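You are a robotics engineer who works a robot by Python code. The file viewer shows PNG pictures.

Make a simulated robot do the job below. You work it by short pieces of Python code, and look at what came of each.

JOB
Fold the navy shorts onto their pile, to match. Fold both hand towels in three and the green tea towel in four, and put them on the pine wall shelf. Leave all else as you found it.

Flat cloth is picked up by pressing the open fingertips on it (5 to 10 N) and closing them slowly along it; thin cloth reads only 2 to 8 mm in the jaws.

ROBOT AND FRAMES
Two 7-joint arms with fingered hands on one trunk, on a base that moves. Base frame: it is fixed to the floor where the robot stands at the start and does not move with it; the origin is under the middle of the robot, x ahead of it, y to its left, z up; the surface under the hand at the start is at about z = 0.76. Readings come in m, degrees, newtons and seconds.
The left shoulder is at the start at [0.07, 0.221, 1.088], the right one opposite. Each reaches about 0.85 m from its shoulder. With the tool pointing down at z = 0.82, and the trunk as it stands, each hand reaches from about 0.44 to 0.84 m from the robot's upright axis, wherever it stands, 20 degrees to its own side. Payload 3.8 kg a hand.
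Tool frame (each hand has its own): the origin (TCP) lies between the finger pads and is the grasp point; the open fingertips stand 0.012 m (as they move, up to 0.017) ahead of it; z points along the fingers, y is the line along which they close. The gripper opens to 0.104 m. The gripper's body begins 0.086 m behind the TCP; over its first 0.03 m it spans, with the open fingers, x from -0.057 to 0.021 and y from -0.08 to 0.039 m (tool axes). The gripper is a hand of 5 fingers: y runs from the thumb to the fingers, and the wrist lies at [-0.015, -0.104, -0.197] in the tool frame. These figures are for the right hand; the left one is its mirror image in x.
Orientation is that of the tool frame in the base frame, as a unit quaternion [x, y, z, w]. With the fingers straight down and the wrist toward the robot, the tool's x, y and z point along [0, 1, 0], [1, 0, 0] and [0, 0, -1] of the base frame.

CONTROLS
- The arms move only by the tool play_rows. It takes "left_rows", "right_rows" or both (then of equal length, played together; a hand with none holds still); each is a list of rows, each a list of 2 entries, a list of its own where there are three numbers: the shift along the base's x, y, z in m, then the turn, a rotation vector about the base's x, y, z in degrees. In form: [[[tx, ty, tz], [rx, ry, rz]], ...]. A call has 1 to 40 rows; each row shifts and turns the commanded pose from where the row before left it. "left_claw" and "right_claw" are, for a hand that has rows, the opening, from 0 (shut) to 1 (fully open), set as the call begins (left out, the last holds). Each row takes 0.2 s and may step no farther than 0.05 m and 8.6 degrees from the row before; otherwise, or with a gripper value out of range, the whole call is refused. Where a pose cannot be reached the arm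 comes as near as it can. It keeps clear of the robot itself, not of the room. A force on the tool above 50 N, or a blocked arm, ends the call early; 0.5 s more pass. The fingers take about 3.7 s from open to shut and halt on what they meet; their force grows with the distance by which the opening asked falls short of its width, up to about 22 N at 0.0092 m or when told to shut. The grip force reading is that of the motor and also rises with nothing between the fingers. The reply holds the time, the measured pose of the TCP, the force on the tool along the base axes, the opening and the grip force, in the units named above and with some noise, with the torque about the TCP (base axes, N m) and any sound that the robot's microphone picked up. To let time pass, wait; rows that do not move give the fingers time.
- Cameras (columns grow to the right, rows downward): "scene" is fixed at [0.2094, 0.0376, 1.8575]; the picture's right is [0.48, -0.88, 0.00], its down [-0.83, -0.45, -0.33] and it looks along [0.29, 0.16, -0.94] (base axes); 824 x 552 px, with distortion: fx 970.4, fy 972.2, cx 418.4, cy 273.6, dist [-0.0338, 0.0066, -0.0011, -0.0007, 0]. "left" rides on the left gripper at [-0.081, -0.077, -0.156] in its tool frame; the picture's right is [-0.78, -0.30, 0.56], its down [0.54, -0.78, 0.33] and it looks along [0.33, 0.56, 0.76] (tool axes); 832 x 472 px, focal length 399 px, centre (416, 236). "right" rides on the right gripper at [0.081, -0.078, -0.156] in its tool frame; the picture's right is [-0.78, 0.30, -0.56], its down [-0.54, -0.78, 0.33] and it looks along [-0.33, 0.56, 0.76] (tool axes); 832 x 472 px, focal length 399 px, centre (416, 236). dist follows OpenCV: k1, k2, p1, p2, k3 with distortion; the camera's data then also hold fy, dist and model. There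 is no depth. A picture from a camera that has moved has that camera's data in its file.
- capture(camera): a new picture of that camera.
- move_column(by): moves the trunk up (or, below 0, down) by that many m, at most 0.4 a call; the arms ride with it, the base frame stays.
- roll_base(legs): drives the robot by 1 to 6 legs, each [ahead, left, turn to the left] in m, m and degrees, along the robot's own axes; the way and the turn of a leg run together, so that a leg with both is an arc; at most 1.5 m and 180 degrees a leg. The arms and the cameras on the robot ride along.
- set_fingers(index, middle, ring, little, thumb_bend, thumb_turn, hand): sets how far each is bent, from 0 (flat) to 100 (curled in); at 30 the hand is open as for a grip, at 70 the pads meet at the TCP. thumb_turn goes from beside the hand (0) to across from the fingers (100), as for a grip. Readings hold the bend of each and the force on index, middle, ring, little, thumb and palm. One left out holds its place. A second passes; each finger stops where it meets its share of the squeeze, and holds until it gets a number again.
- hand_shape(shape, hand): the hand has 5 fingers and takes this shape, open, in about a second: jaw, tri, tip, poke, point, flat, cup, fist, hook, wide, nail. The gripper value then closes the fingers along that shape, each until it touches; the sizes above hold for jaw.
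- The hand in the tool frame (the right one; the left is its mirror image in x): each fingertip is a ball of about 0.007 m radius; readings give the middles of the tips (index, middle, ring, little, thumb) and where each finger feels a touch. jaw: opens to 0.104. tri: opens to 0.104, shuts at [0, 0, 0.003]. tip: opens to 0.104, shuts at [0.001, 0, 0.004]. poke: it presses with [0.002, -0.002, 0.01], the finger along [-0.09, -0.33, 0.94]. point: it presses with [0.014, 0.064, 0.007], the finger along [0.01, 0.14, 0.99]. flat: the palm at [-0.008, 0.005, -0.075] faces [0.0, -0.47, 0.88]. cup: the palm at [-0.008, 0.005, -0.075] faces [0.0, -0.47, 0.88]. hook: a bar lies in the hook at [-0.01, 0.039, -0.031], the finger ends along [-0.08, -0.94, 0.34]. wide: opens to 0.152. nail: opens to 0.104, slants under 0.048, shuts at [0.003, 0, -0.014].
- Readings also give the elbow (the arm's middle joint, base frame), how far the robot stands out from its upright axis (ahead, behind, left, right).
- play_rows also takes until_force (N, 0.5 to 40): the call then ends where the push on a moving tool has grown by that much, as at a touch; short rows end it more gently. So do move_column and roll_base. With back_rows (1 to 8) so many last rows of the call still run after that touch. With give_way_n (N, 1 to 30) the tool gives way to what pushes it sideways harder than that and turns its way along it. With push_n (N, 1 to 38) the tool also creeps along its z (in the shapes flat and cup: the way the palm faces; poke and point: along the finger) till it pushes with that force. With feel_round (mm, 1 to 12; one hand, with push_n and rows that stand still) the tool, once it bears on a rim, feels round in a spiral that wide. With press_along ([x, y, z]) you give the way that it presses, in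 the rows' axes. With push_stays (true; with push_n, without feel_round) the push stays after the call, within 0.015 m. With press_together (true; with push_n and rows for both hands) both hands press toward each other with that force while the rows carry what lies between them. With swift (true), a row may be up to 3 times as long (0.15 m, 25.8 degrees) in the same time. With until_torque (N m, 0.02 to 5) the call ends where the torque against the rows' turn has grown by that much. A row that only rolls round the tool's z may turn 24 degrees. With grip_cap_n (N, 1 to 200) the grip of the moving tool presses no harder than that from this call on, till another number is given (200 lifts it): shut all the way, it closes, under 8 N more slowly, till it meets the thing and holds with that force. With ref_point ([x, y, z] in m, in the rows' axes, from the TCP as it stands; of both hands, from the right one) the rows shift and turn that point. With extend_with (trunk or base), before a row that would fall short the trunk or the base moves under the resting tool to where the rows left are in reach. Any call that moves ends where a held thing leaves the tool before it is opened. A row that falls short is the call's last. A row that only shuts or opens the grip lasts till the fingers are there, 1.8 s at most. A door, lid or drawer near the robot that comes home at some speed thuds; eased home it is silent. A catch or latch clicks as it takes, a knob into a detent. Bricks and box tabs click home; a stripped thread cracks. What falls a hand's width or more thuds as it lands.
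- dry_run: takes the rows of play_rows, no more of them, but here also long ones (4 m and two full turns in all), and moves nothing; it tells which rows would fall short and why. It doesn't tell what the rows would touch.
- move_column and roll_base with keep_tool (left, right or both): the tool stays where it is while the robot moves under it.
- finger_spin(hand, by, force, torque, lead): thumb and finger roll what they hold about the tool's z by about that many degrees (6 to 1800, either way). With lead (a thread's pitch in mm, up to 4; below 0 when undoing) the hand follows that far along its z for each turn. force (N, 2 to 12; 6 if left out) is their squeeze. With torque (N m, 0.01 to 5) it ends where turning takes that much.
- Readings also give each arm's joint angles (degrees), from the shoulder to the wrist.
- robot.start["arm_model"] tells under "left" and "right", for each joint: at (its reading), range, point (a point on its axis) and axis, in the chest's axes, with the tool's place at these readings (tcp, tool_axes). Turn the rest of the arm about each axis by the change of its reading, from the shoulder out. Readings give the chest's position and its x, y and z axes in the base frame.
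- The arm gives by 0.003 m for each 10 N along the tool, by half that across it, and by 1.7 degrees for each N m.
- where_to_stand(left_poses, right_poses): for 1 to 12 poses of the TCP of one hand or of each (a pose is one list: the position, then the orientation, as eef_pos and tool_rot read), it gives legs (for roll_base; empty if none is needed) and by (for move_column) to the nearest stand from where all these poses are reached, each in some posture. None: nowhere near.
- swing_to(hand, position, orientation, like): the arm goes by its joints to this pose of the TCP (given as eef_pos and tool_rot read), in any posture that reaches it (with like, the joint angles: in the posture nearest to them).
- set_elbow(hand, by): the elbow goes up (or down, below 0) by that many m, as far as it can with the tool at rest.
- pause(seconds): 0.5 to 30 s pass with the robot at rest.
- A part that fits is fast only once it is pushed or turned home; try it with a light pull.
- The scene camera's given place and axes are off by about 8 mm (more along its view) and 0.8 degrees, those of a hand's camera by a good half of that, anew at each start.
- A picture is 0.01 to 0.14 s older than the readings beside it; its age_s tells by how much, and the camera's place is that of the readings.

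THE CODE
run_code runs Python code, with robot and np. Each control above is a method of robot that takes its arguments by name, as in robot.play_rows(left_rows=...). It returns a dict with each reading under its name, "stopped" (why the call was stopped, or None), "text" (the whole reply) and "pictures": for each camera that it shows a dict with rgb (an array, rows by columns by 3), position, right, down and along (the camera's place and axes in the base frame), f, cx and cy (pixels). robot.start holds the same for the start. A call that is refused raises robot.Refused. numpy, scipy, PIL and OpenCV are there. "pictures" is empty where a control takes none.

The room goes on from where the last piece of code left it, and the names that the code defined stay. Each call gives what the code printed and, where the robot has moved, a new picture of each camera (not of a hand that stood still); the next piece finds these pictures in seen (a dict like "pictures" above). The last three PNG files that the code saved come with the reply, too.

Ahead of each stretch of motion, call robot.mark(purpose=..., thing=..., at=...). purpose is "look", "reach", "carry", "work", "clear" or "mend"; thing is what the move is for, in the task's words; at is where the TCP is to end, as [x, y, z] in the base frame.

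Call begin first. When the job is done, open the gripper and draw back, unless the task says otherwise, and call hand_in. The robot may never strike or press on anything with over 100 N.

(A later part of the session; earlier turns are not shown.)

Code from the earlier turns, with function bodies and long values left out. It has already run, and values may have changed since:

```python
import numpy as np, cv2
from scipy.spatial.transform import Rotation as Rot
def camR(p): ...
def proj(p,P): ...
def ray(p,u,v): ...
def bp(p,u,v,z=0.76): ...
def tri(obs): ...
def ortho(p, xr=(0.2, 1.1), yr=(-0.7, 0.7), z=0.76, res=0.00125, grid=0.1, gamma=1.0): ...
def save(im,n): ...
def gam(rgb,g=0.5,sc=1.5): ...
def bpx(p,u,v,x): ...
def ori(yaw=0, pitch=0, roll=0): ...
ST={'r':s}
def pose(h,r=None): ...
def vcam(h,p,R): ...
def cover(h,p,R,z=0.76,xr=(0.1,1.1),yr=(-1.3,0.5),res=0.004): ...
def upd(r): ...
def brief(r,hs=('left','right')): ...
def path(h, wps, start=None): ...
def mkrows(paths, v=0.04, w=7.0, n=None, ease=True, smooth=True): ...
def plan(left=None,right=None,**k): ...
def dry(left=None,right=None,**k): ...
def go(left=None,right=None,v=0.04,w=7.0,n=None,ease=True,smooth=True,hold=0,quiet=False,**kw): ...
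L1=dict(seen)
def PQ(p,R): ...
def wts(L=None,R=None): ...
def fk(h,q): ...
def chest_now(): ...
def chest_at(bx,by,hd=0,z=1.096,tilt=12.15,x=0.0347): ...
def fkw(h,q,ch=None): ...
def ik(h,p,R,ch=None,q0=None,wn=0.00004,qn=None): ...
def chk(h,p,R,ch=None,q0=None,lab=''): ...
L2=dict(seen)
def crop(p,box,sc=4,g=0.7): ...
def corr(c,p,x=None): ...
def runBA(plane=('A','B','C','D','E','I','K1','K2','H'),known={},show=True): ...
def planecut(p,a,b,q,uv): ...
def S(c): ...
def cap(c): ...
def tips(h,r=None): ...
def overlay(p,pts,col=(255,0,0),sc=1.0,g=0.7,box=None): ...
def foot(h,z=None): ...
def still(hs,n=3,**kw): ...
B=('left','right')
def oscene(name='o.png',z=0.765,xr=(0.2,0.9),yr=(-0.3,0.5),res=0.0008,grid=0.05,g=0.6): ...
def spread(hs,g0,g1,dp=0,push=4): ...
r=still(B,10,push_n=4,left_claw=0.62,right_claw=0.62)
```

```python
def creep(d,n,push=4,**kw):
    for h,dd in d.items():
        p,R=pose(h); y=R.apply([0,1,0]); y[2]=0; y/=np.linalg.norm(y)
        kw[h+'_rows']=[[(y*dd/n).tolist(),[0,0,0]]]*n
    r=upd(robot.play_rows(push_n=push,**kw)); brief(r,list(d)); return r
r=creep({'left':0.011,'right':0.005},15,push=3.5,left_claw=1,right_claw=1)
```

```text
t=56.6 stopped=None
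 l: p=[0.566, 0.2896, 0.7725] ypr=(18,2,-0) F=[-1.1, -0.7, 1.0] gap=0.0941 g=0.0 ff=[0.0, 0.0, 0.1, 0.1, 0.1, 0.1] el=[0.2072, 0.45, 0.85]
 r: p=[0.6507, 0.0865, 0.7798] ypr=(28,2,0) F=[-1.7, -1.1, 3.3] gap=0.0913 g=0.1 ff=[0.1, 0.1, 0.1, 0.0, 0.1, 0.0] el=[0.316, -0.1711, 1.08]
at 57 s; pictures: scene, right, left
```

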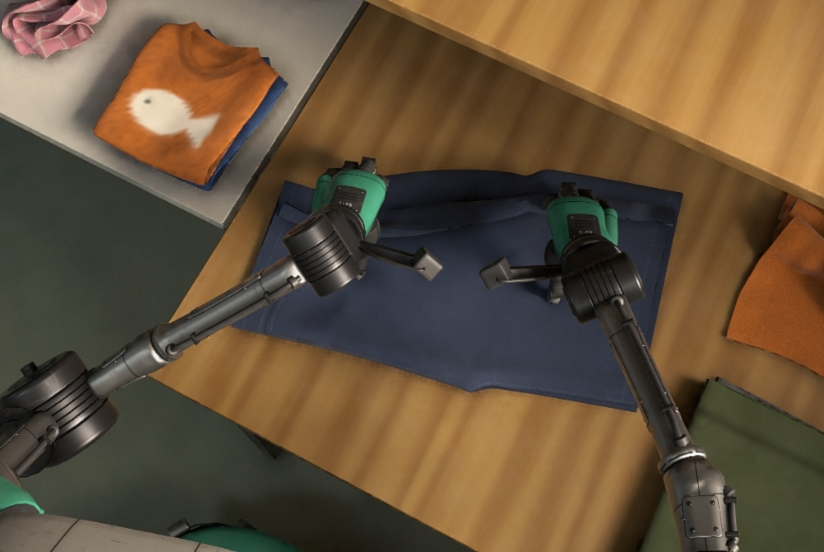

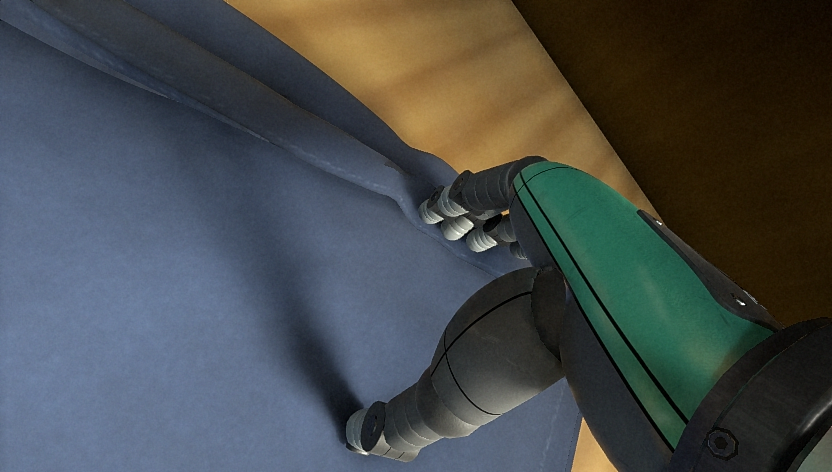

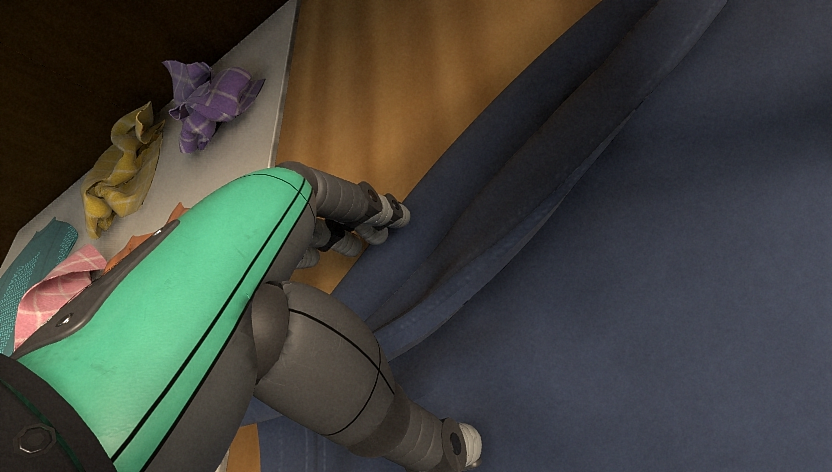

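```python
k=dict(xr=(0.36,0.82),yr=(-0.1,0.45),z=0.770,res=0.0005,grid=0.05,gamma=0.5)
save(ortho(cap('scene'),**k),'a.png');save(ortho(cap('left'),**k),'b.png');save(ortho(cap('right'),**k),'c.png')
print(tips('left').round(3),tips('right').round(3))
```

```text
[[0.624 0.303 0.772]
 [0.619 0.318 0.769]
 [0.615 0.334 0.774]
 [0.604 0.347 0.792]
 [0.513 0.271 0.771]] [[0.699 0.119 0.778]
 [0.708 0.105 0.777]
 [0.716 0.09  0.781]
 [0.721 0.075 0.8  ]
 [0.601 0.06  0.776]]
at 60 s; pictures: a.png, b.png, c.png
```

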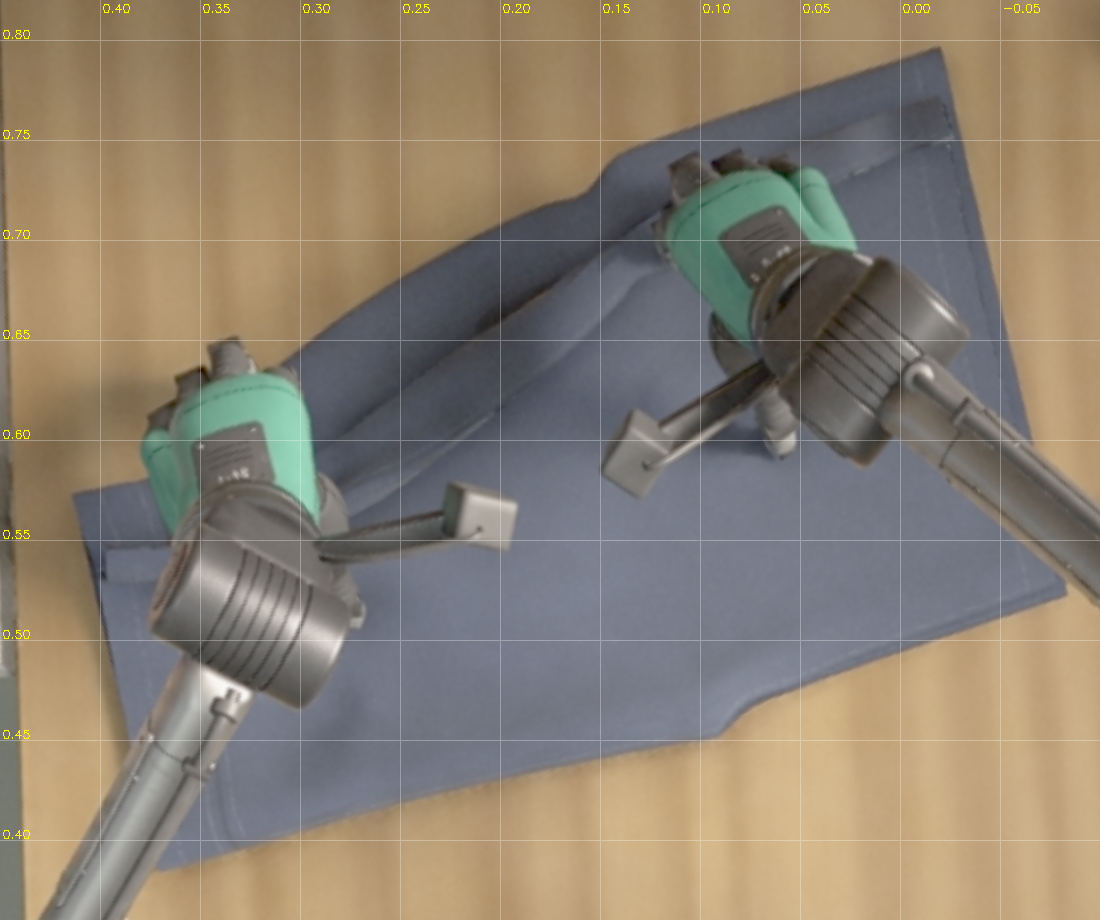

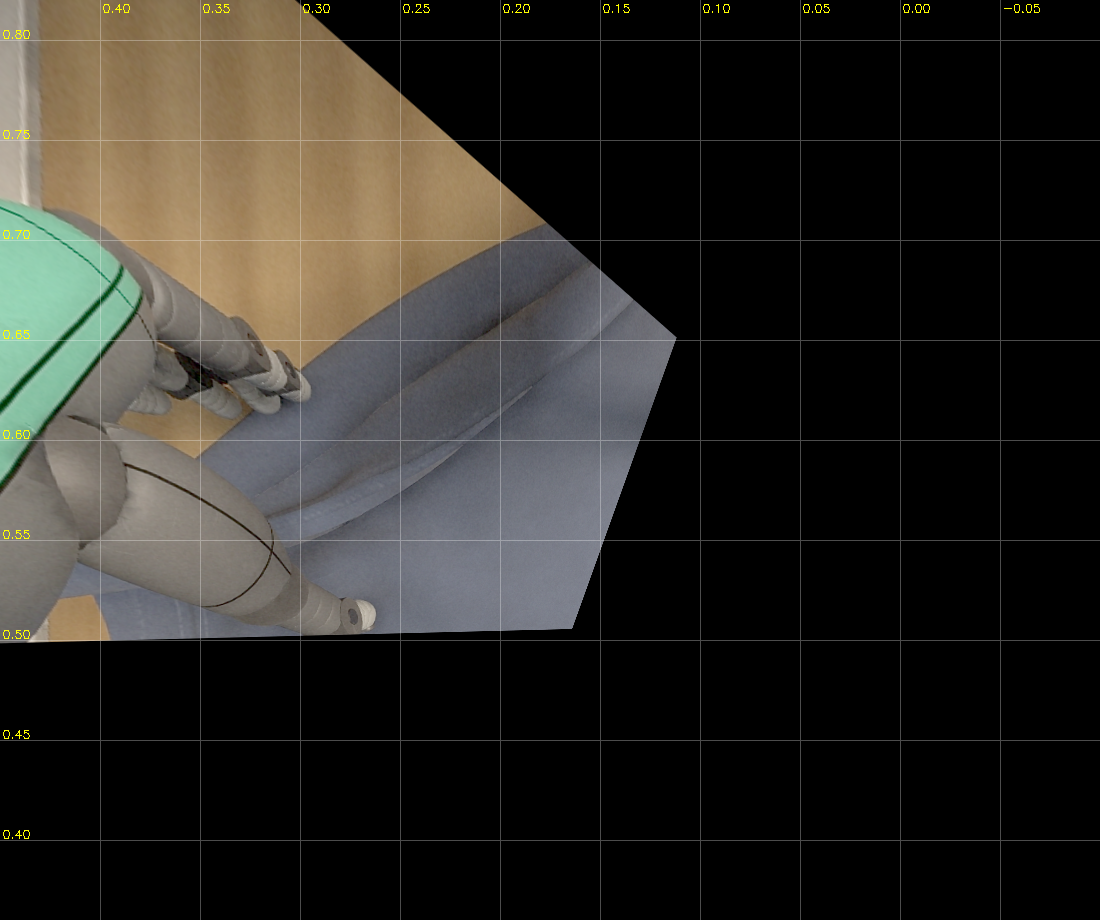

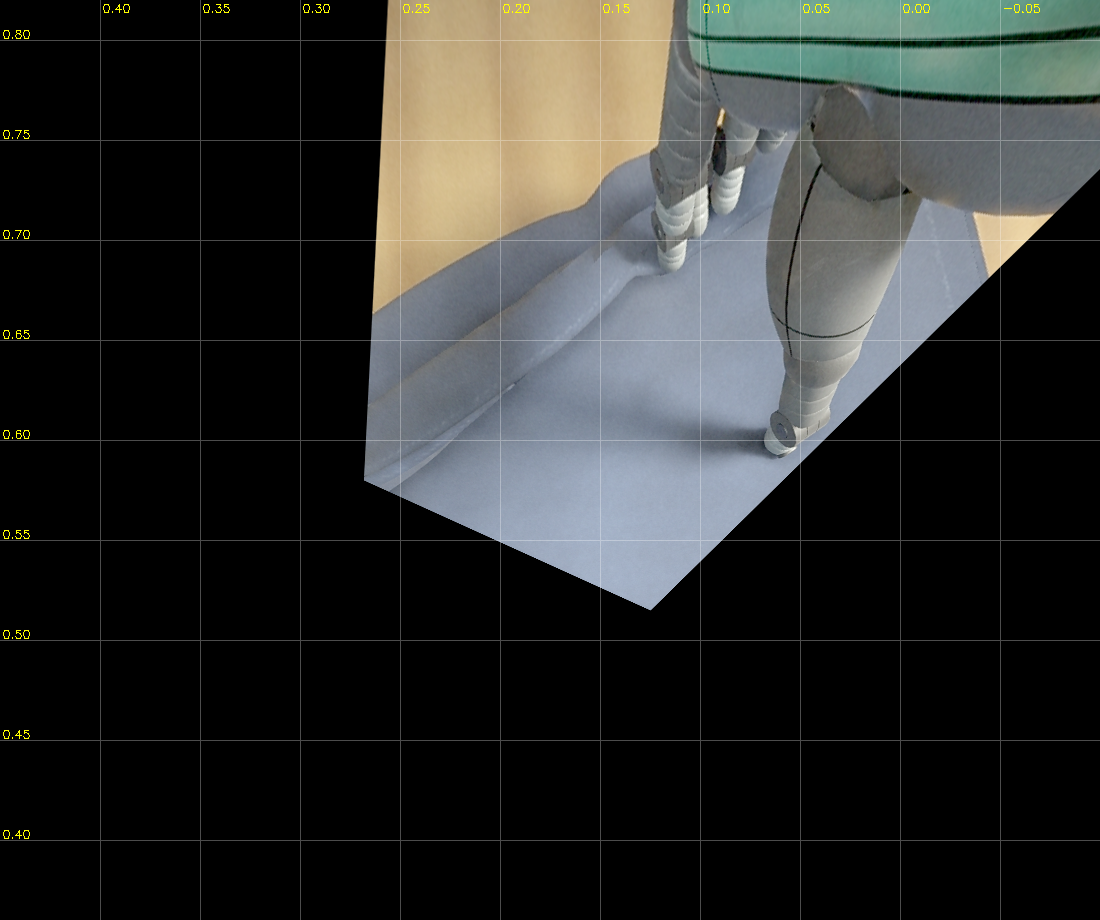

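```python
r=still(['left'],4,push_n=7,push_stays=True)
p,R=pose('right'); y=R.apply([0,1,0]); y[2]=0; y/=np.linalg.norm(y); x=R.apply([1,0,0])
fp=tips('right')[:2].mean(0)-p
rows=[[(y*0.002).tolist(),(x*2.5).tolist()]]*2+[[(y*0.004).tolist(),[0,0,0]]]*10
r=upd(robot.play_rows(right_rows=rows,push_n=2.5,ref_point=fp.tolist())); brief(r)
```

```text
t=63.7 stopped=None
 l: p=[0.5665, 0.2901, 0.7706] ypr=(18,1,-0) F=[-1.3, -0.5, 5.4] gap=0.0936 g=0.0 ff=[0.0, 0.0, 0.0, 0.0, 0.1, 0.0] el=[0.2072, 0.45, 0.85]
t=66.8 stopped=None
 l: p=[0.5663, 0.2898, 0.7707] ypr=(18,1,-0) F=[0.8, -0.5, 6.8] gap=0.0926 g=0.0 ff=[0.0, 0.1, 0.1, 0.1, 0.0, 0.0] el=[0.2072, 0.45, 0.85]
 r: p=[0.6889, 0.1083, 0.7851] ypr=(28,-3,0) F=[-4.1, -0.1, 3.7] gap=0.1011 g=0.1 ff=[0.1, 0.1, 0.0, 0.0, 0.1, 0.1] el=[0.334, -0.1052, 1.063]
at 67 s; pictures: scene, right
```

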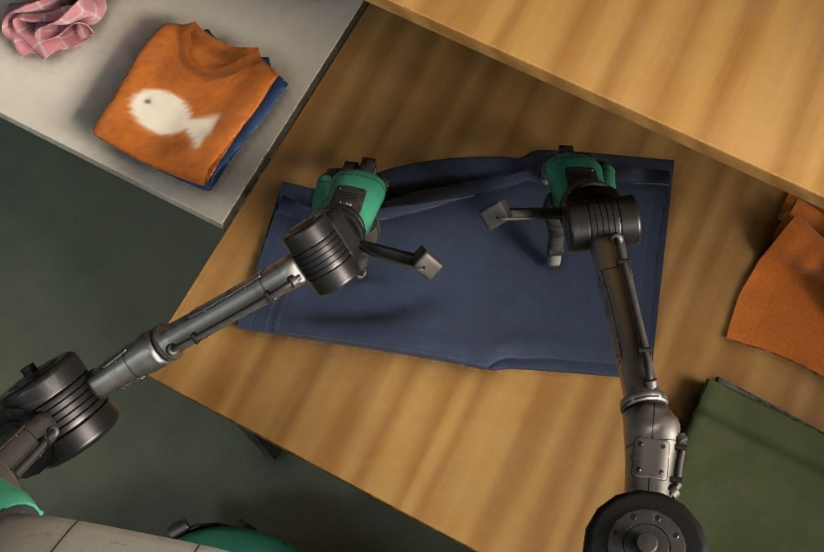

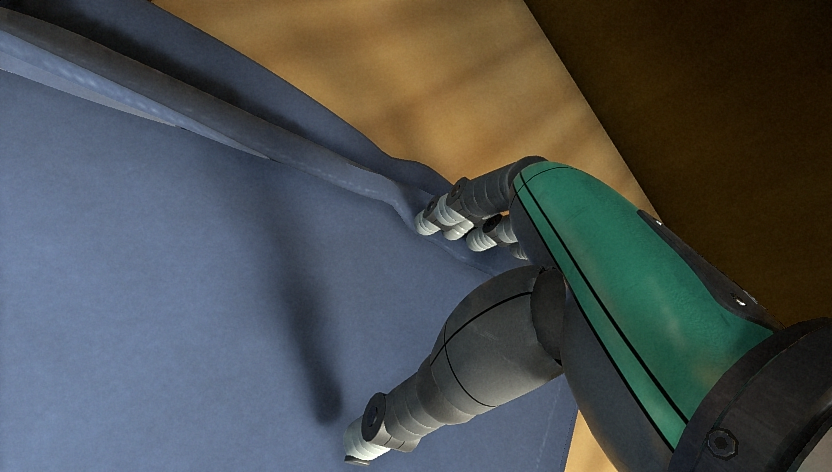

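```python
p=oscene(z=0.767,xr=(0.3,0.9),yr=(-0.15,0.47),res=0.0006,g=0.5)
print(ST['r']['right_joint angles'],ST['r']['left_joint angles'],ST['r']['chest position'])
```

```text
[98.2, 15.4, -104.0, 50.3, 91.9, -42.6, 9.1] [40.6, 15.3, -32.4, 100.0, -0.7, -90.9, 49.1] [0.0072, 0.1672, 1.0971]
at 69 s; pictures: o.png
```

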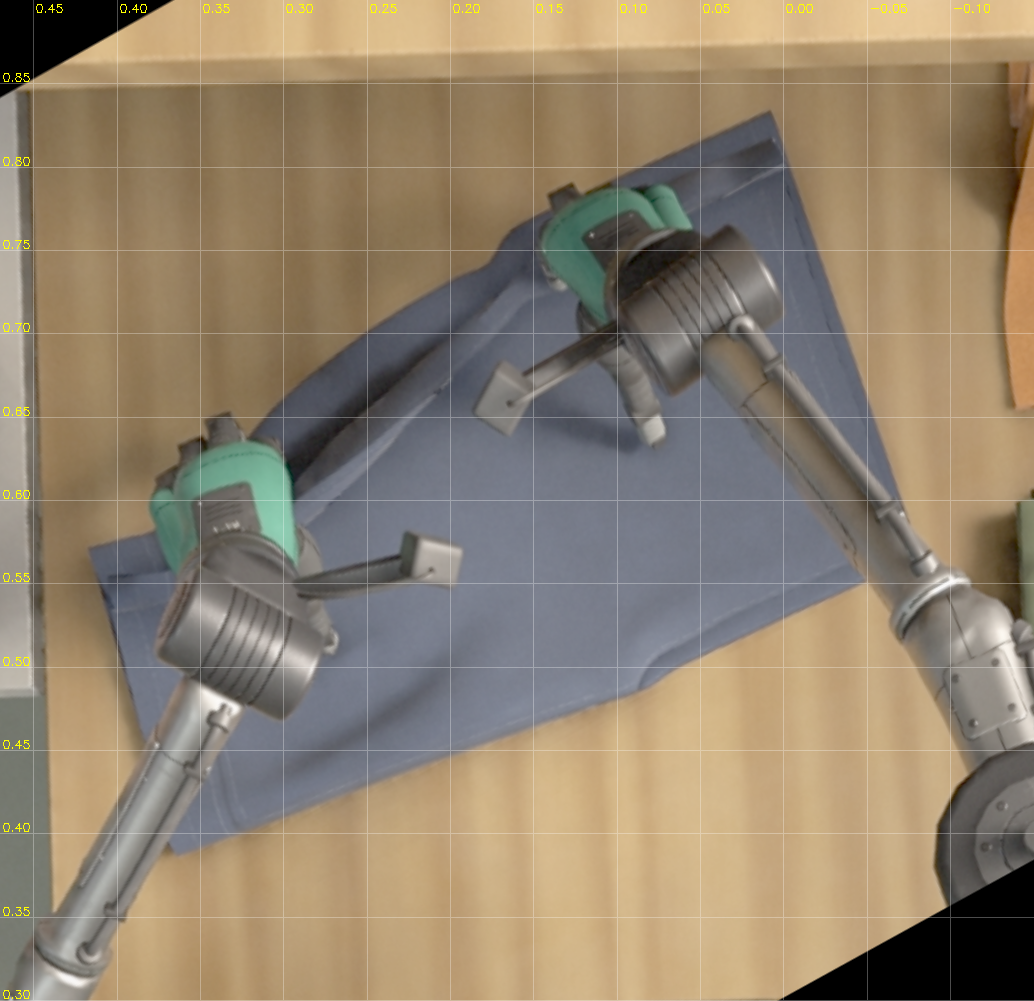

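```python
r1=corr('right',L1['right']); r2=corr('right',L2['right'])
save(np.hstack([crop(r1,(380,340,640,472),3),crop(r2,(330,190,590,322),3)]),'a.png')
print(tri([(r1,527,420),(r2,497,260)]))
W0=np.array([0.386,0.365]); a_=np.array([0.34,-0.94]); b_=np.array([0.94,0.34])
C=np.r_[W0+0.262*a_+0.028*b_,0.772]; D=np.r_[W0+0.262*a_+0.237*b_,0.779]; print(C,D)
for (bx,by,hd) in [(0.03,-0.03,45),(0.03,0.0,35),(0.03,0.03,30),(0.0,0.03,35)]:
  for dl,dr in [(100,112),(85,100)]:
    ch=chest_at(bx,by,hd); print(bx,by,hd,dl,dr)
    chk('left',C,ori(dl),ch); chk('right',D,ori(dr),ch)
wts([(C,ori(95))],[(D,ori(108))])
```

```text
(array([ 0.13184962, -0.65011659,  0.72783579]), [array([ 0.7, -0.1]), array([-0.6,  0.1])])
[0.5014  0.12824 0.772  ] [0.69786 0.1993  0.779  ]
0.03 -0.03 45 100 112
 l [0.501 0.128 0.772] err 0.017 9.7 q [  81  -23  -90   63   44 -107  136] el [0.2  0.25 1.  ] wr [0.46 0.05 0.98]
 r [0.698 0.199 0.779] err 0.000 0.0 q [ 61  32 -18  55  70 -88 -70] el [ 0.49 -0.09  0.94] wr [0.75 0.11 0.98]
0.03 -0.03 45 85 100
 l [0.501 0.128 0.772] err 0.010 5.4 q [  80  -23  -90   65   37 -105  123] el [0.19 0.25 0.99] wr [0.45 0.04 0.97]
 r [0.698 0.199 0.779] err 0.000 0.0 q [ 55  34 -16  65  67 -82 -55] el [ 0.48 -0.11  0.93] wr [0.73 0.1  0.98]
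0.03 0.0 35 100 112
 l [0.501 0.128 0.772] err 0.005 2.9 q [  83  -23  -90   57   49 -114  141] el [0.24 0.25 1.  ] wr [0.49 0.03 0.97]
 r [0.698 0.199 0.779] err 0.000 0.0 q [ 70  20 -22  43  65 -88 -76] el [ 0.47 -0.07  0.96] wr [0.75 0.11 0.98]
0.03 0.0 35 85 100
 l [0.501 0.128 0.772] err 0.000 0.1 q [  88  -22  -98   62   53 -108  133] el [0.25 0.26 1.02] wr [0.48 0.03 0.97]
 r [0.698 0.199 0.779] err 0.000 0.0 q [ 63  23 -21  55  63 -83 -61] el [ 0.46 -0.09  0.94] wr [0.73 0.1  0.98]
0.03 0.03 30 100 112
 l [0.501 0.128 0.772] err 0.003 1.5 q [  84  -23  -92   56   54 -115  146] el [0.27 0.26 1.01] wr [0.5  0.03 0.97]
 r [0.698 0.199 0.779] err 0.000 0.0 q [ 72  15 -23  39  64 -89 -79] el [ 0.46 -0.05  0.97] wr [0.75 0.11 0.98]
0.03 0.03 30 85 100
 l [0.501 0.128 0.772] err 0.010 8.1 q [  45  -23  -57   74  -21 -115  102] el [0.19 0.22 0.88] wr [0.45 0.04 0.96]
 r [0.698 0.199 0.779] err 0.000 0.0 q [ 65  19 -23  52  63 -84 -64] el [ 0.45 -0.08  0.94] wr [0.73 0.1  0.98]
0.0 0.03 35 100 112
 l [0.501 0.128 0.772] err 0.018 10.4 q [  84  -23  -90   58   49 -107  142] el [0.21 0.28 1.01] wr [0.46 0.06 0.98]
 r [0.698 0.199 0.779] err 0.000 0.0 q [ 76  19 -18  30  61 -89 -85] el [ 0.45 -0.03  0.99] wr [0.75 0.11 0.98]
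0.0 0.03 35 85 100
 l [0.501 0.128 0.772] err 0.011 6.5 q [  82  -23  -90   60   41 -106  129] el [0.21 0.28 1.  ] wr [0.45 0.05 0.97]
 r [0.698 0.199 0.779] err 0.000 0.0 q [ 67  23 -19  47  63 -84 -68] el [ 0.44 -0.06  0.95] wr [0.73 0.1  0.98]
legs: [[0.15, -0.075, 0.0], [0.0, 0.0, 15.0]]
by: -0.1
at 71 s; pictures: scene, a.png
```

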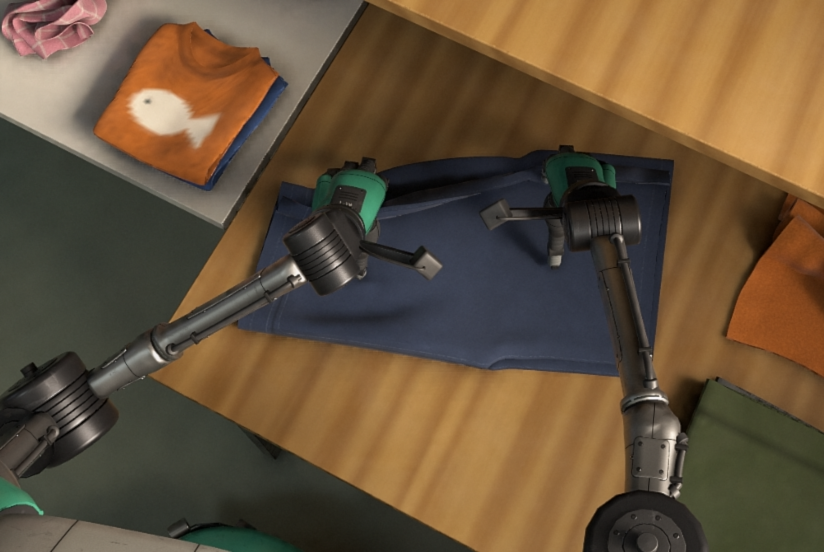

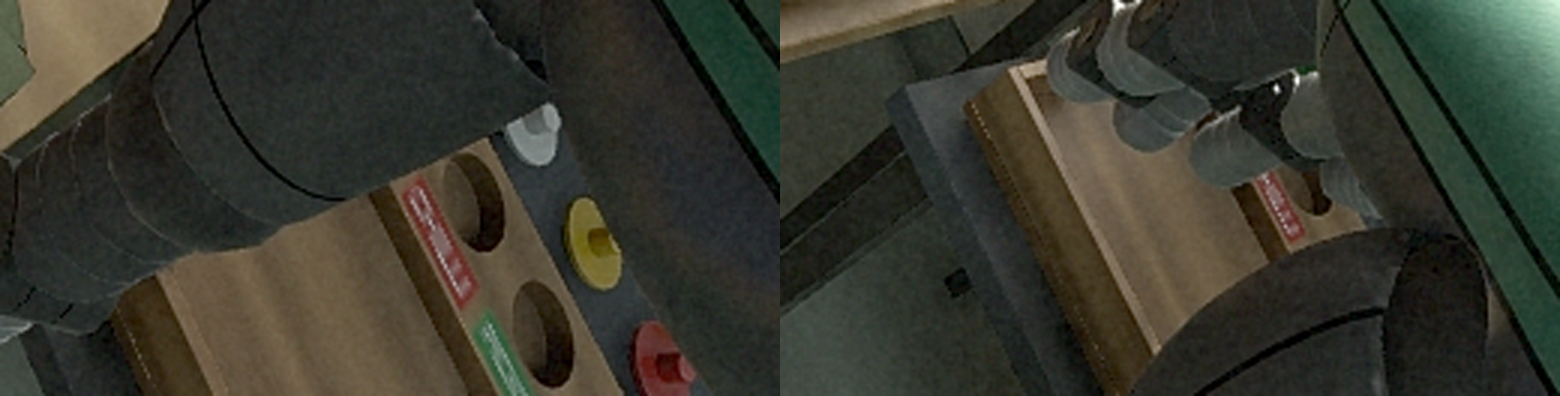

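```python
robot.mark(purpose='reach',thing='navy shorts, near the hem',at=[0.61,0.02,0.78])
p,R=pose('right')
r=go(right=[(p+[-0.005,-0.003,0.03],ori(27,-2)),((0.612,0.022,0.812),ori(21,0)),((0.61,0.02,0.785),ori(20,0))],v=0.035)
r=still(B,5,push_n=6)
def rigid(hs,piv,ang,shift,n):
    out={}; u=np.r_[0,np.cumsum(np.r_[0.5,np.ones(n-2),0.5])]/(n-1)
    for h in hs:
        p,R=pose(h); pv=np.r_[piv,p[2]]
        P=np.array([pv+Rot.from_euler('z',ang*t,degrees=True).apply(p-pv)+np.r_[shift,0]*t for t in u])
        out[h+'_rows']=[[(P[i+1]-P[i]).tolist(),[0,0,float(ang*(u[i+1]-u[i]))]] for i in range(n)]
    return out
rows=rigid(B,(0.56,0.29),-48,(0.03,-0.012),16)
print(robot.dry_run(**rows)['text'])
```

```text
t=74.1 stopped=None
 r: p=[0.6118, 0.0193, 0.7827] ypr=(20,-0,0) F=[-0.2, -0.3, -0.3] gap=0.1019 g=0.2 ff=[0.1, 0.1, 0.1, 0.0, 0.0, 0.1] el=[0.2828, -0.2279, 1.0932]
t=75.6 stopped=None
 l: p=[0.5667, 0.2893, 0.771] ypr=(18,1,-0) F=[0.4, 0.5, 6.0] gap=0.0931 g=0.1 ff=[0.0, 0.0, 0.0, 0.1, 0.0, 0.0] el=[0.2071, 0.4491, 0.8509]
 r: p=[0.6126, 0.02, 0.7788] ypr=(20,0,-0) F=[-1.9, -1.2, 6.2] gap=0.1014 g=0.0 ff=[0.0, 0.0, 0.0, 0.0, 0.0, 0.0] el=[0.2829, -0.2279, 1.0901]
every row is in reach
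left fingertips at the last pose, as now bent (base frame): [[0.642, 0.239, 0.766], [0.651, 0.253, 0.765], [0.659, 0.267, 0.769], [0.663, 0.283, 0.787], [0.545, 0.3, 0.765]]
right fingertips at the last pose, as now bent (base frame): [[0.478, 0.036, 0.772], [0.47, 0.02, 0.771], [0.463, 0.006, 0.774], [0.454, -0.007, 0.794], [0.371, 0.086, 0.774]]
at 76 s; pictures: scene, right
```

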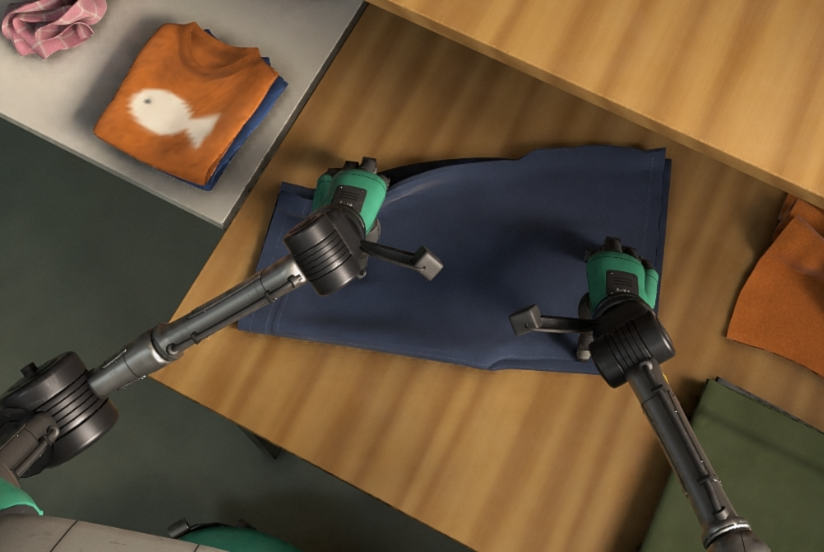

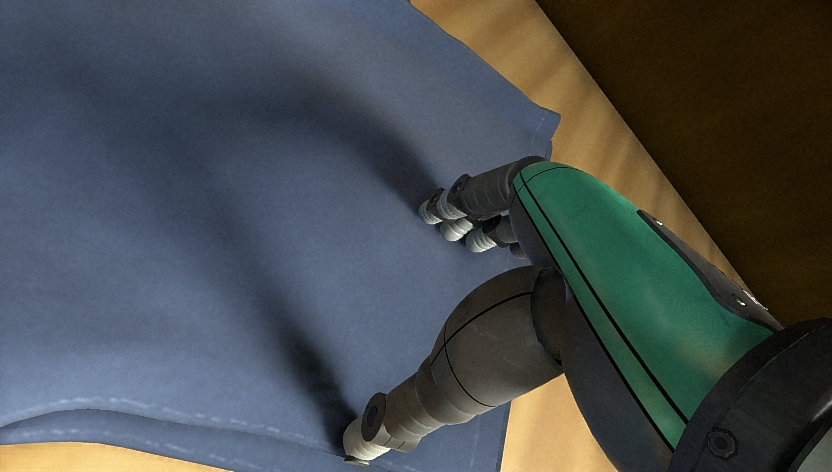

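```python
robot.mark(purpose='work',thing='navy shorts: turn toward the pile',at=[0.424,0.06,0.779])
r=upd(robot.play_rows(push_n=5,**rows)); brief(r)
p=oscene(z=0.767,xr=(0.25,0.85),yr=(-0.2,0.5),res=0.0006,g=0.5)
```

```text
t=80.1 stopped=None
 l: p=[0.5936, 0.2726, 0.7711] ypr=(-30,1,-0) F=[-2.6, -2.1, 5.1] gap=0.0941 g=0.1 ff=[0.1, 0.0, 0.0, 0.0, 0.0, 0.0] el=[0.2261, 0.4879, 0.8789]
 r: p=[0.4262, 0.058, 0.7789] ypr=(-28,0,0) F=[2.5, 0.5, 5.1] gap=0.1019 g=0.0 ff=[0.0, 0.0, 0.0, 0.0, 0.0, 0.0] el=[0.285, -0.222, 1.058]
at 81 s; pictures: scene, right, left, o.png
```

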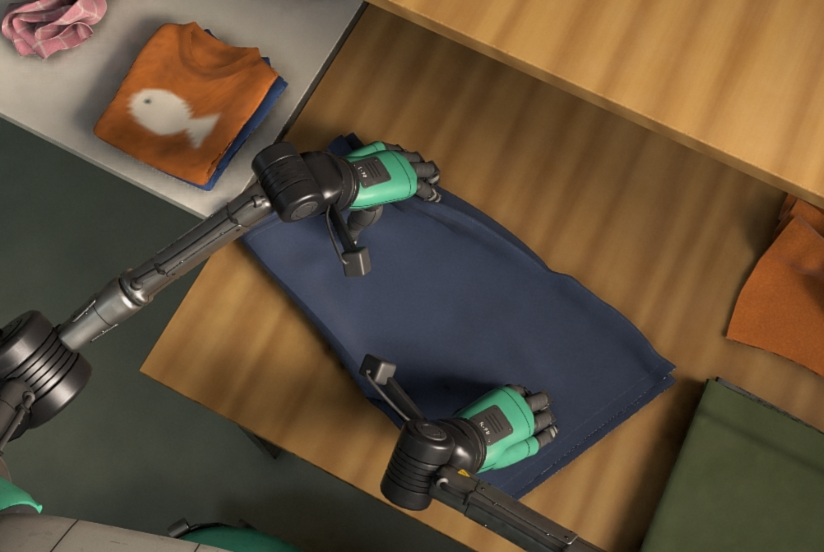

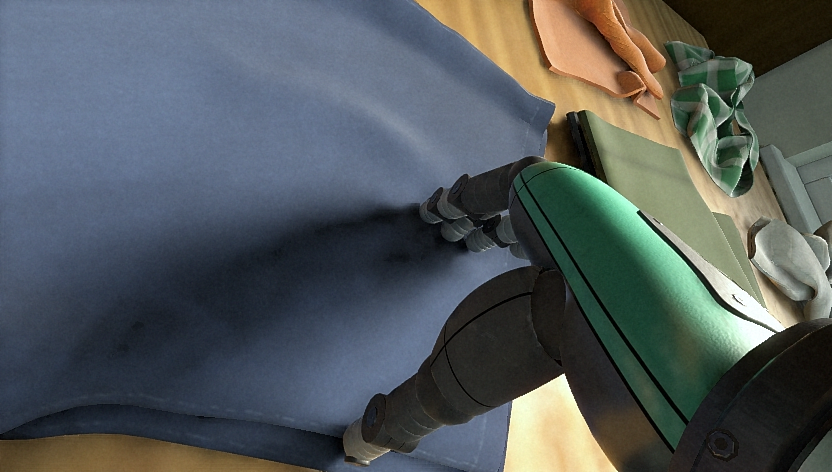

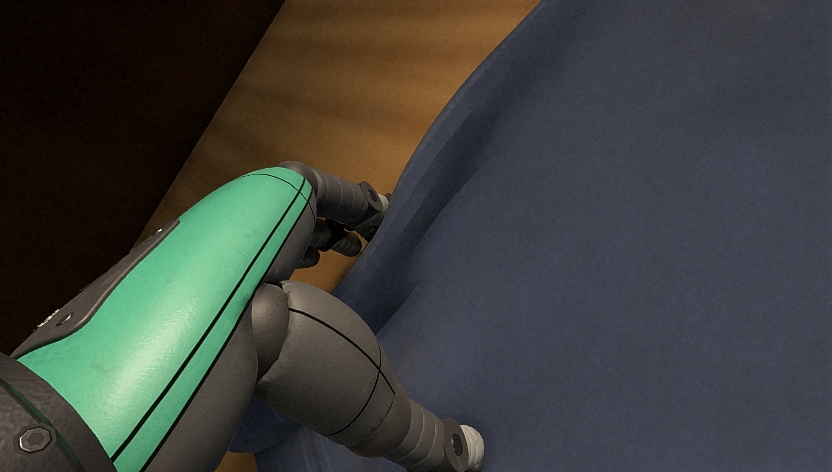

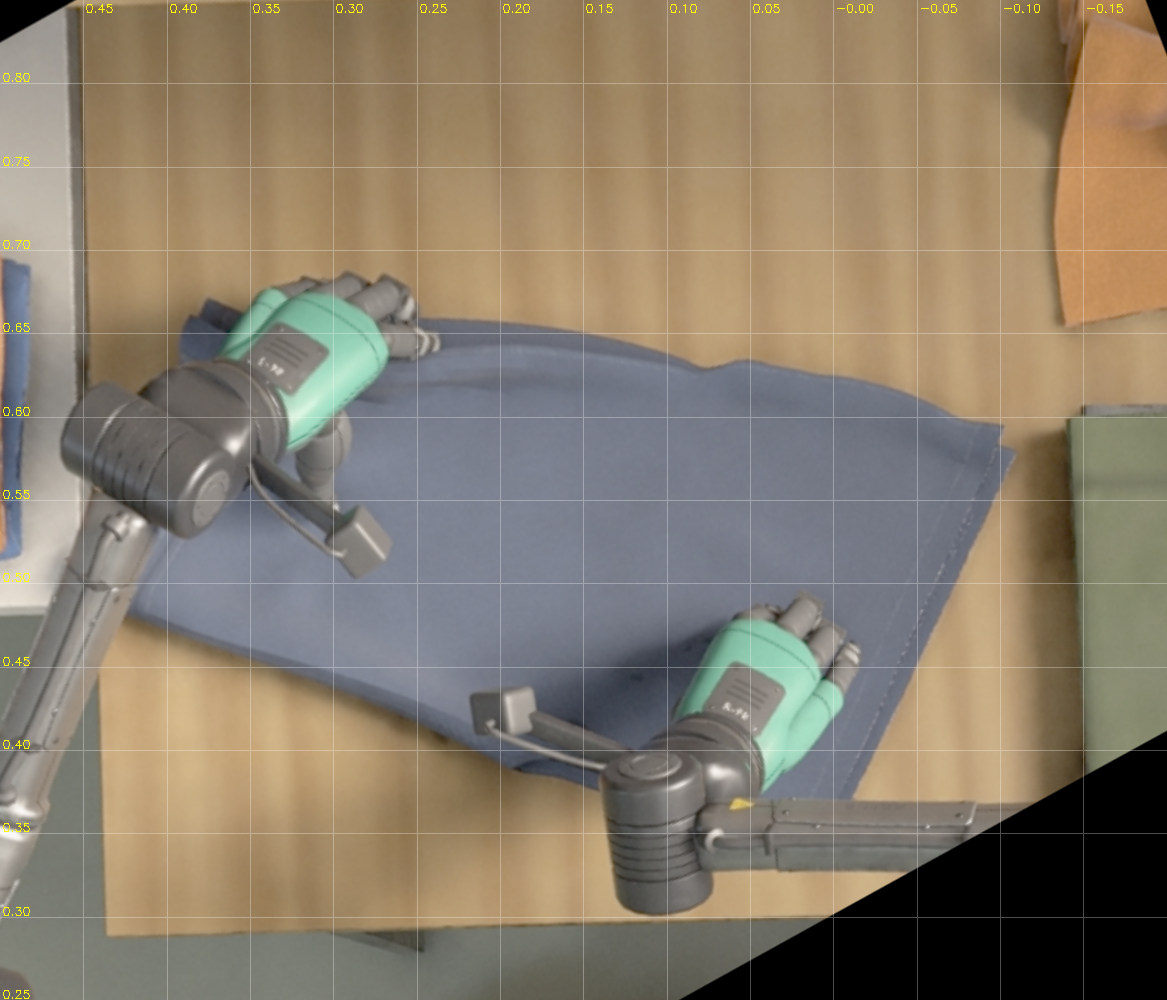

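```python
for (bx,by,hd) in [(-0.025,0.168,0),(-0.05,0.05,0),(-0.06,0.03,10)]:
    ch=chest_at(bx,by,hd); print(bx,by,hd)
    chk('left',(0.42,0.20,0.772),ori(60),ch); chk('right',(0.61,0.12,0.779),ori(72),ch)
    chk('left',(0.42,0.17,1.06),ori(30,20),ch); chk('right',(0.53,0.0,1.06),ori(42,20),ch)
for (bx,by,hd) in [(-0.2,0.0,-20),(-0.17,0.02,-25),(-0.15,0.0,-15)]:
    ch=chest_at(bx,by,hd); print(bx,by,hd)
    for x,z,pi in [(0.585,1.06,30),(0.45,0.92,45),(0.335,0.805,55)]:
        chk('left',(x,-0.17,z),ori(-6,pi),ch); chk('right',(x,-0.39,z),ori(6,pi),ch)
sc=cap('scene'); save(crop(sc,(0,440,400,552),3.5,0.5),'a.png')
for uv in [(185,535),(230,526),(300,551),(180,522)]: print([np.round(bp(sc,*uv,z)[:2]-[-0.025,0.168],3) for z in (0.15,0.3,0.6)])
```

```text
-0.025 0.168 0
 l [0.42  0.2   0.772] err 0.000 0.0 q [  19  -20  -35  105  -56 -115   70] el [0.1  0.27 0.82] wr [0.35 0.12 0.97]
 r [0.61  0.12  0.779] err 0.000 0.0 q [ 62  11 -32  63  59 -79 -49] el [ 0.29 -0.09  0.92] wr [0.59 0.02 0.98]
 l [0.42 0.17 1.06] err 0.000 0.0 q [ 150   11 -104  115   86 -103  124] el [0.25 0.42 1.3 ] wr [0.27 0.1  1.21]
 r [0.53 0.   1.06] err 0.000 0.0 q [ 61  41 -13 113  71 -84  -1] el [ 0.24 -0.24  0.96] wr [ 0.42 -0.12  1.21]
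-0.05 0.05 0
 l [0.42  0.2   0.772] err 0.000 0.0 q [  99   36 -107  115   56 -103  141] el [0.27 0.42 1.07] wr [0.35 0.12 0.97]
 r [0.61  0.12  0.779] err 0.000 0.0 q [ 76  -7 -39  35  59 -68 -50] el [ 0.29 -0.12  0.98] wr [0.59 0.02 0.98]
 l [0.42 0.17 1.06] err 0.000 0.0 q [ 146   36 -106  129   73 -103  113] el [0.21 0.42 1.26] wr [0.27 0.1  1.21]
 r [0.53 0.   1.06] err 0.000 0.0 q [ 70  26 -28 108  57 -83   8] el [ 0.27 -0.29  0.97] wr [ 0.42 -0.12  1.21]
-0.06 0.03 10
 l [0.42  0.2   0.772] err 0.000 0.0 q [  25  -13  -27  105  -44 -107   59] el [0.07 0.2  0.82] wr [0.35 0.12 0.97]
 r [0.61  0.12  0.779] err 0.000 0.0 q [ 68   5 -31  51  53 -72 -43] el [ 0.3  -0.14  0.94] wr [0.59 0.02 0.98]
 l [0.42 0.17 1.06] err 0.000 0.0 q [ 136   29  -98  121   66 -101  106] el [0.18 0.42 1.23] wr [0.27 0.1  1.21]
 r [0.53 0.   1.06] err 0.000 0.0 q [ 66  37 -22 114  57 -84  13] el [ 0.29 -0.3   0.97] wr [ 0.42 -0.12  1.21]
-0.2 0.0 -20
 l [ 0.585 -0.17   1.06 ] err 0.000 0.0 q [ 86   6 -38  62  -2 -72  43] el [0.22 0.09 1.03] wr [ 0.4  -0.14  1.18]
 r [ 0.585 -0.39   1.06 ] err 0.009 3.4 q [104  -1 -20  11  51 -38 -33] el [ 0.07 -0.32  1.13] wr [ 0.38 -0.41  1.17]
 l [ 0.45 -0.17  0.92] err 0.000 0.0 q [ 50  13 -47 100 -34 -75  62] el [0.14 0.16 0.87] wr [ 0.24 -0.13  0.99]
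 r [ 0.45 -0.39  0.92] err 0.000 0.0 q [ 53  33 -32  85  49 -25  -3] el [-0.08 -0.43  0.91] wr [ 0.24 -0.43  0.99]
 l [ 0.335 -0.17   0.805] err 0.000 0.0 q [ 32  15 -62 101 -66 -77  83] el [0.07 0.19 0.82] wr [ 0.12 -0.13  0.83]
 r [ 0.335 -0.39   0.805] err 0.000 0.0 q [ 22  42 -26  97  20   5  22] el [-0.21 -0.43  0.87] wr [ 0.12 -0.43  0.83]
-0.17 0.02 -25
 l [ 0.585 -0.17   1.06 ] err 0.000 0.0 q [ 81  11 -37  75  -4 -81  45] el [0.26 0.11 1.  ] wr [ 0.4  -0.14  1.18]
 r [ 0.585 -0.39   1.06 ] err 0.007 3.0 q [104  -4 -21  11  54 -39 -35] el [ 0.08 -0.31  1.13] wr [ 0.39 -0.42  1.17]
 l [ 0.45 -0.17  0.92] err 0.000 0.0 q [ 47  16 -47 106 -37 -81  62] el [0.18 0.17 0.86] wr [ 0.24 -0.13  0.99]
 r [ 0.45 -0.39  0.92] err 0.000 0.0 q [ 53  29 -31  85  56 -27 -12] el [-0.08 -0.41  0.9 ] wr [ 0.24 -0.43  0.99]
 l [ 0.335 -0.17   0.805] err 0.000 0.0 q [ 32  17 -65 104 -66 -86  84] el [0.11 0.2  0.82] wr [ 0.12 -0.13  0.83]
 r [ 0.335 -0.39   0.805] err 0.000 0.0 q [ 26  45 -33  96  20   8  25] el [-0.21 -0.42  0.88] wr [ 0.12 -0.43  0.83]
-0.15 0.0 -15
 l [ 0.585 -0.17   1.06 ] err 0.000 0.0 q [ 84   2 -43  70  -1 -78  47] el [0.25 0.11 1.02] wr [ 0.4  -0.14  1.18]
 r [ 0.585 -0.39   1.06 ] err 0.000 0.0 q [ 84  17 -22  56  45 -56 -12] el [ 0.11 -0.38  1.03] wr [ 0.4  -0.42  1.18]
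 l [ 0.45 -0.17  0.92] err 0.000 0.0 q [ 49   8 -54 104 -37 -79  62] el [0.17 0.16 0.86] wr [ 0.24 -0.13  0.99]
 r [ 0.45 -0.39  0.92] err 0.000 0.0 q [ 38  48 -23 102  43 -24  11] el [-0.08 -0.46  0.91] wr [ 0.24 -0.43  0.99]
 l [ 0.335 -0.17   0.805] err 0.000 0.0 q [ 34  12 -72 102 -67 -83  83] el [0.1  0.2  0.82] wr [ 0.12 -0.13  0.83]
 r [ 0.335 -0.39   0.805] err 0.000 0.0 q [ -2  46  -7 109  20   7  22] el [-0.21 -0.43  0.88] wr [ 0.12 -0.43  0.83]
[array([0.157, 0.262]), array([0.164, 0.228]), array([0.178, 0.159])]
[array([0.207, 0.203]), array([0.21 , 0.174]), array([0.215, 0.115])]
[array([0.23 , 0.077]), array([0.231, 0.059]), array([0.232, 0.023])]
[array([0.171, 0.282]), array([0.177, 0.245]), array([0.188, 0.173])]
at 83 s; pictures: a.png
```

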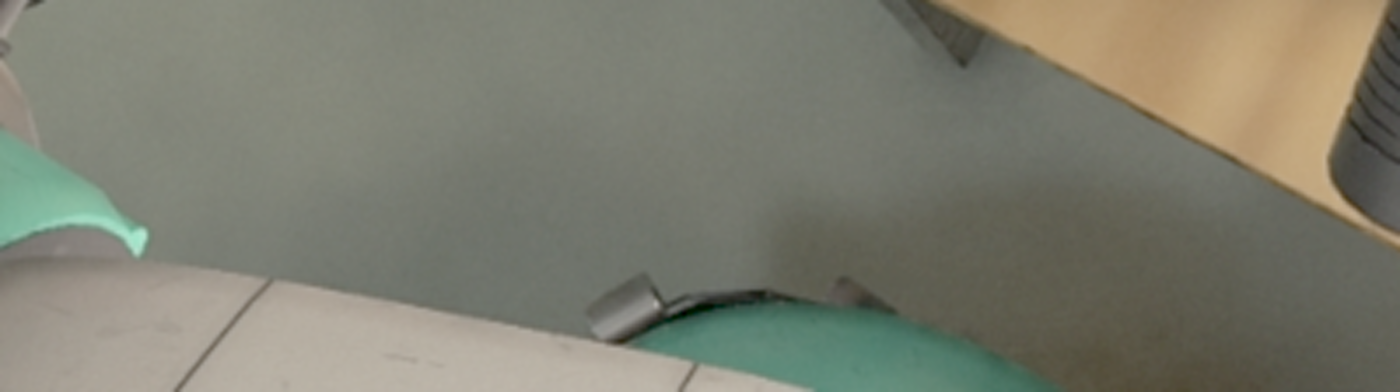

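```python
def spheres(h,p,R,op=0.5):
    m=1 if h=='right' else -1; g=0.007+0.052*op
    S_=[(0.081,-0.078,-0.156,0.030),(0.04,-0.085,-0.16,0.015),(-0.015,-0.104,-0.197,0.062),(-0.015,-0.06,-0.145,0.042),(-0.017,-0.02,-0.10,0.045),(-0.017,0.02+g*0.3,-0.06,0.04),(0.0,g,-0.005,0.013),(-0.028,g,-0.01,0.018),(0,-g,-0.005,0.012),(0,-0.03-g*0.3,-0.05,0.02)]
    A=np.array(S_); A[:,0]*=m
    return p+R.apply(A[:,:3]),A[:,3]
def clear_hands(rows,op=0.5,start=None):
    st={h:(start[h] if start else pose(h)) for h in B}; n=len(next(iter(rows.values()))); out=[];sh=[]
    for i in range(n):
        for h in B:
            if h+'_rows' in rows:
                d,w=rows[h+'_rows'][i]; st[h]=(st[h][0]+d,Rot.from_rotvec(w,degrees=True)*st[h][1])
        a,ra=spheres('left',*st['left'],op); b,rb=spheres('right',*st['right'],op)
        out.append((np.linalg.norm(a[:,None]-b[None],axis=2)-ra[:,None]-rb[None]).min())
        c=np.vstack([a,b]); rc=np.r_[ra,rb]
        lo=np.array([0.634,-0.45,1.143]);hi=np.array([1.05,0.6,1.163])
        sh.append((np.linalg.norm(c-np.clip(c,lo,hi),axis=1)-rc).min())
    print('hand-hand min %.3f (row %d), shelf min %.3f (row %d)'%(min(out),np.argmin(out),min(sh),np.argmin(sh)))
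robot.mark(purpose='reach',thing='navy shorts, cross fold line',at=[0.61,0.12,0.78])
r=go(left=[((0.602,0.27,0.81),ori(-28)),((0.55,0.33,0.86),ori(10))],right=[((0.426,0.058,0.815),ori(-26)),((0.50,0.04,0.86),ori(15))],left_claw=0.55,right_claw=0.55)
r=upd(robot.roll_base(legs=[[-0.015,-0.115,0]])); brief(r); print(r['robot x, y, heading'])
p=oscene(z=0.767,xr=(0.25,0.85),yr=(-0.2,0.5),res=0.0006,g=0.5)
```

```text
t=84.9 stopped=None
 l: p=[0.5504, 0.3307, 0.8567] ypr=(10,1,-0) F=[-0.7, 0.2, 0.2] gap=0.0577 g=0.1 ff=[0.0, 0.1, 0.1, 0.0, 0.0, 0.0] el=[0.221, 0.498, 0.8779]
 r: p=[0.4981, 0.0399, 0.8559] ypr=(15,-1,0) F=[0.2, -0.4, -0.4] gap=0.0567 g=0.0 ff=[0.0, 0.0, 0.1, 0.0, 0.0, 0.0] el=[0.2339, -0.2791, 1.0958]
t=86.6 stopped=None
 l: p=[0.5355, 0.2181, 0.8569] ypr=(10,1,-0) F=[-0.1, -0.5, 0.2] gap=0.0577 g=0.1 ff=[0.0, 0.1, 0.0, 0.0, 0.0, 0.0] el=[0.206, 0.3859, 0.8781]
 r: p=[0.4832, -0.0724, 0.8557] ypr=(14,-1,0) F=[0.0, -0.1, -0.6] gap=0.0567 g=0.0 ff=[0.1, 0.1, 0.0, 0.0, 0.1, 0.0] el=[0.22, -0.3908, 1.0959]
[-0.0394, 0.0532, -0.0]
at 87 s; pictures: scene, right, left, o.png
```

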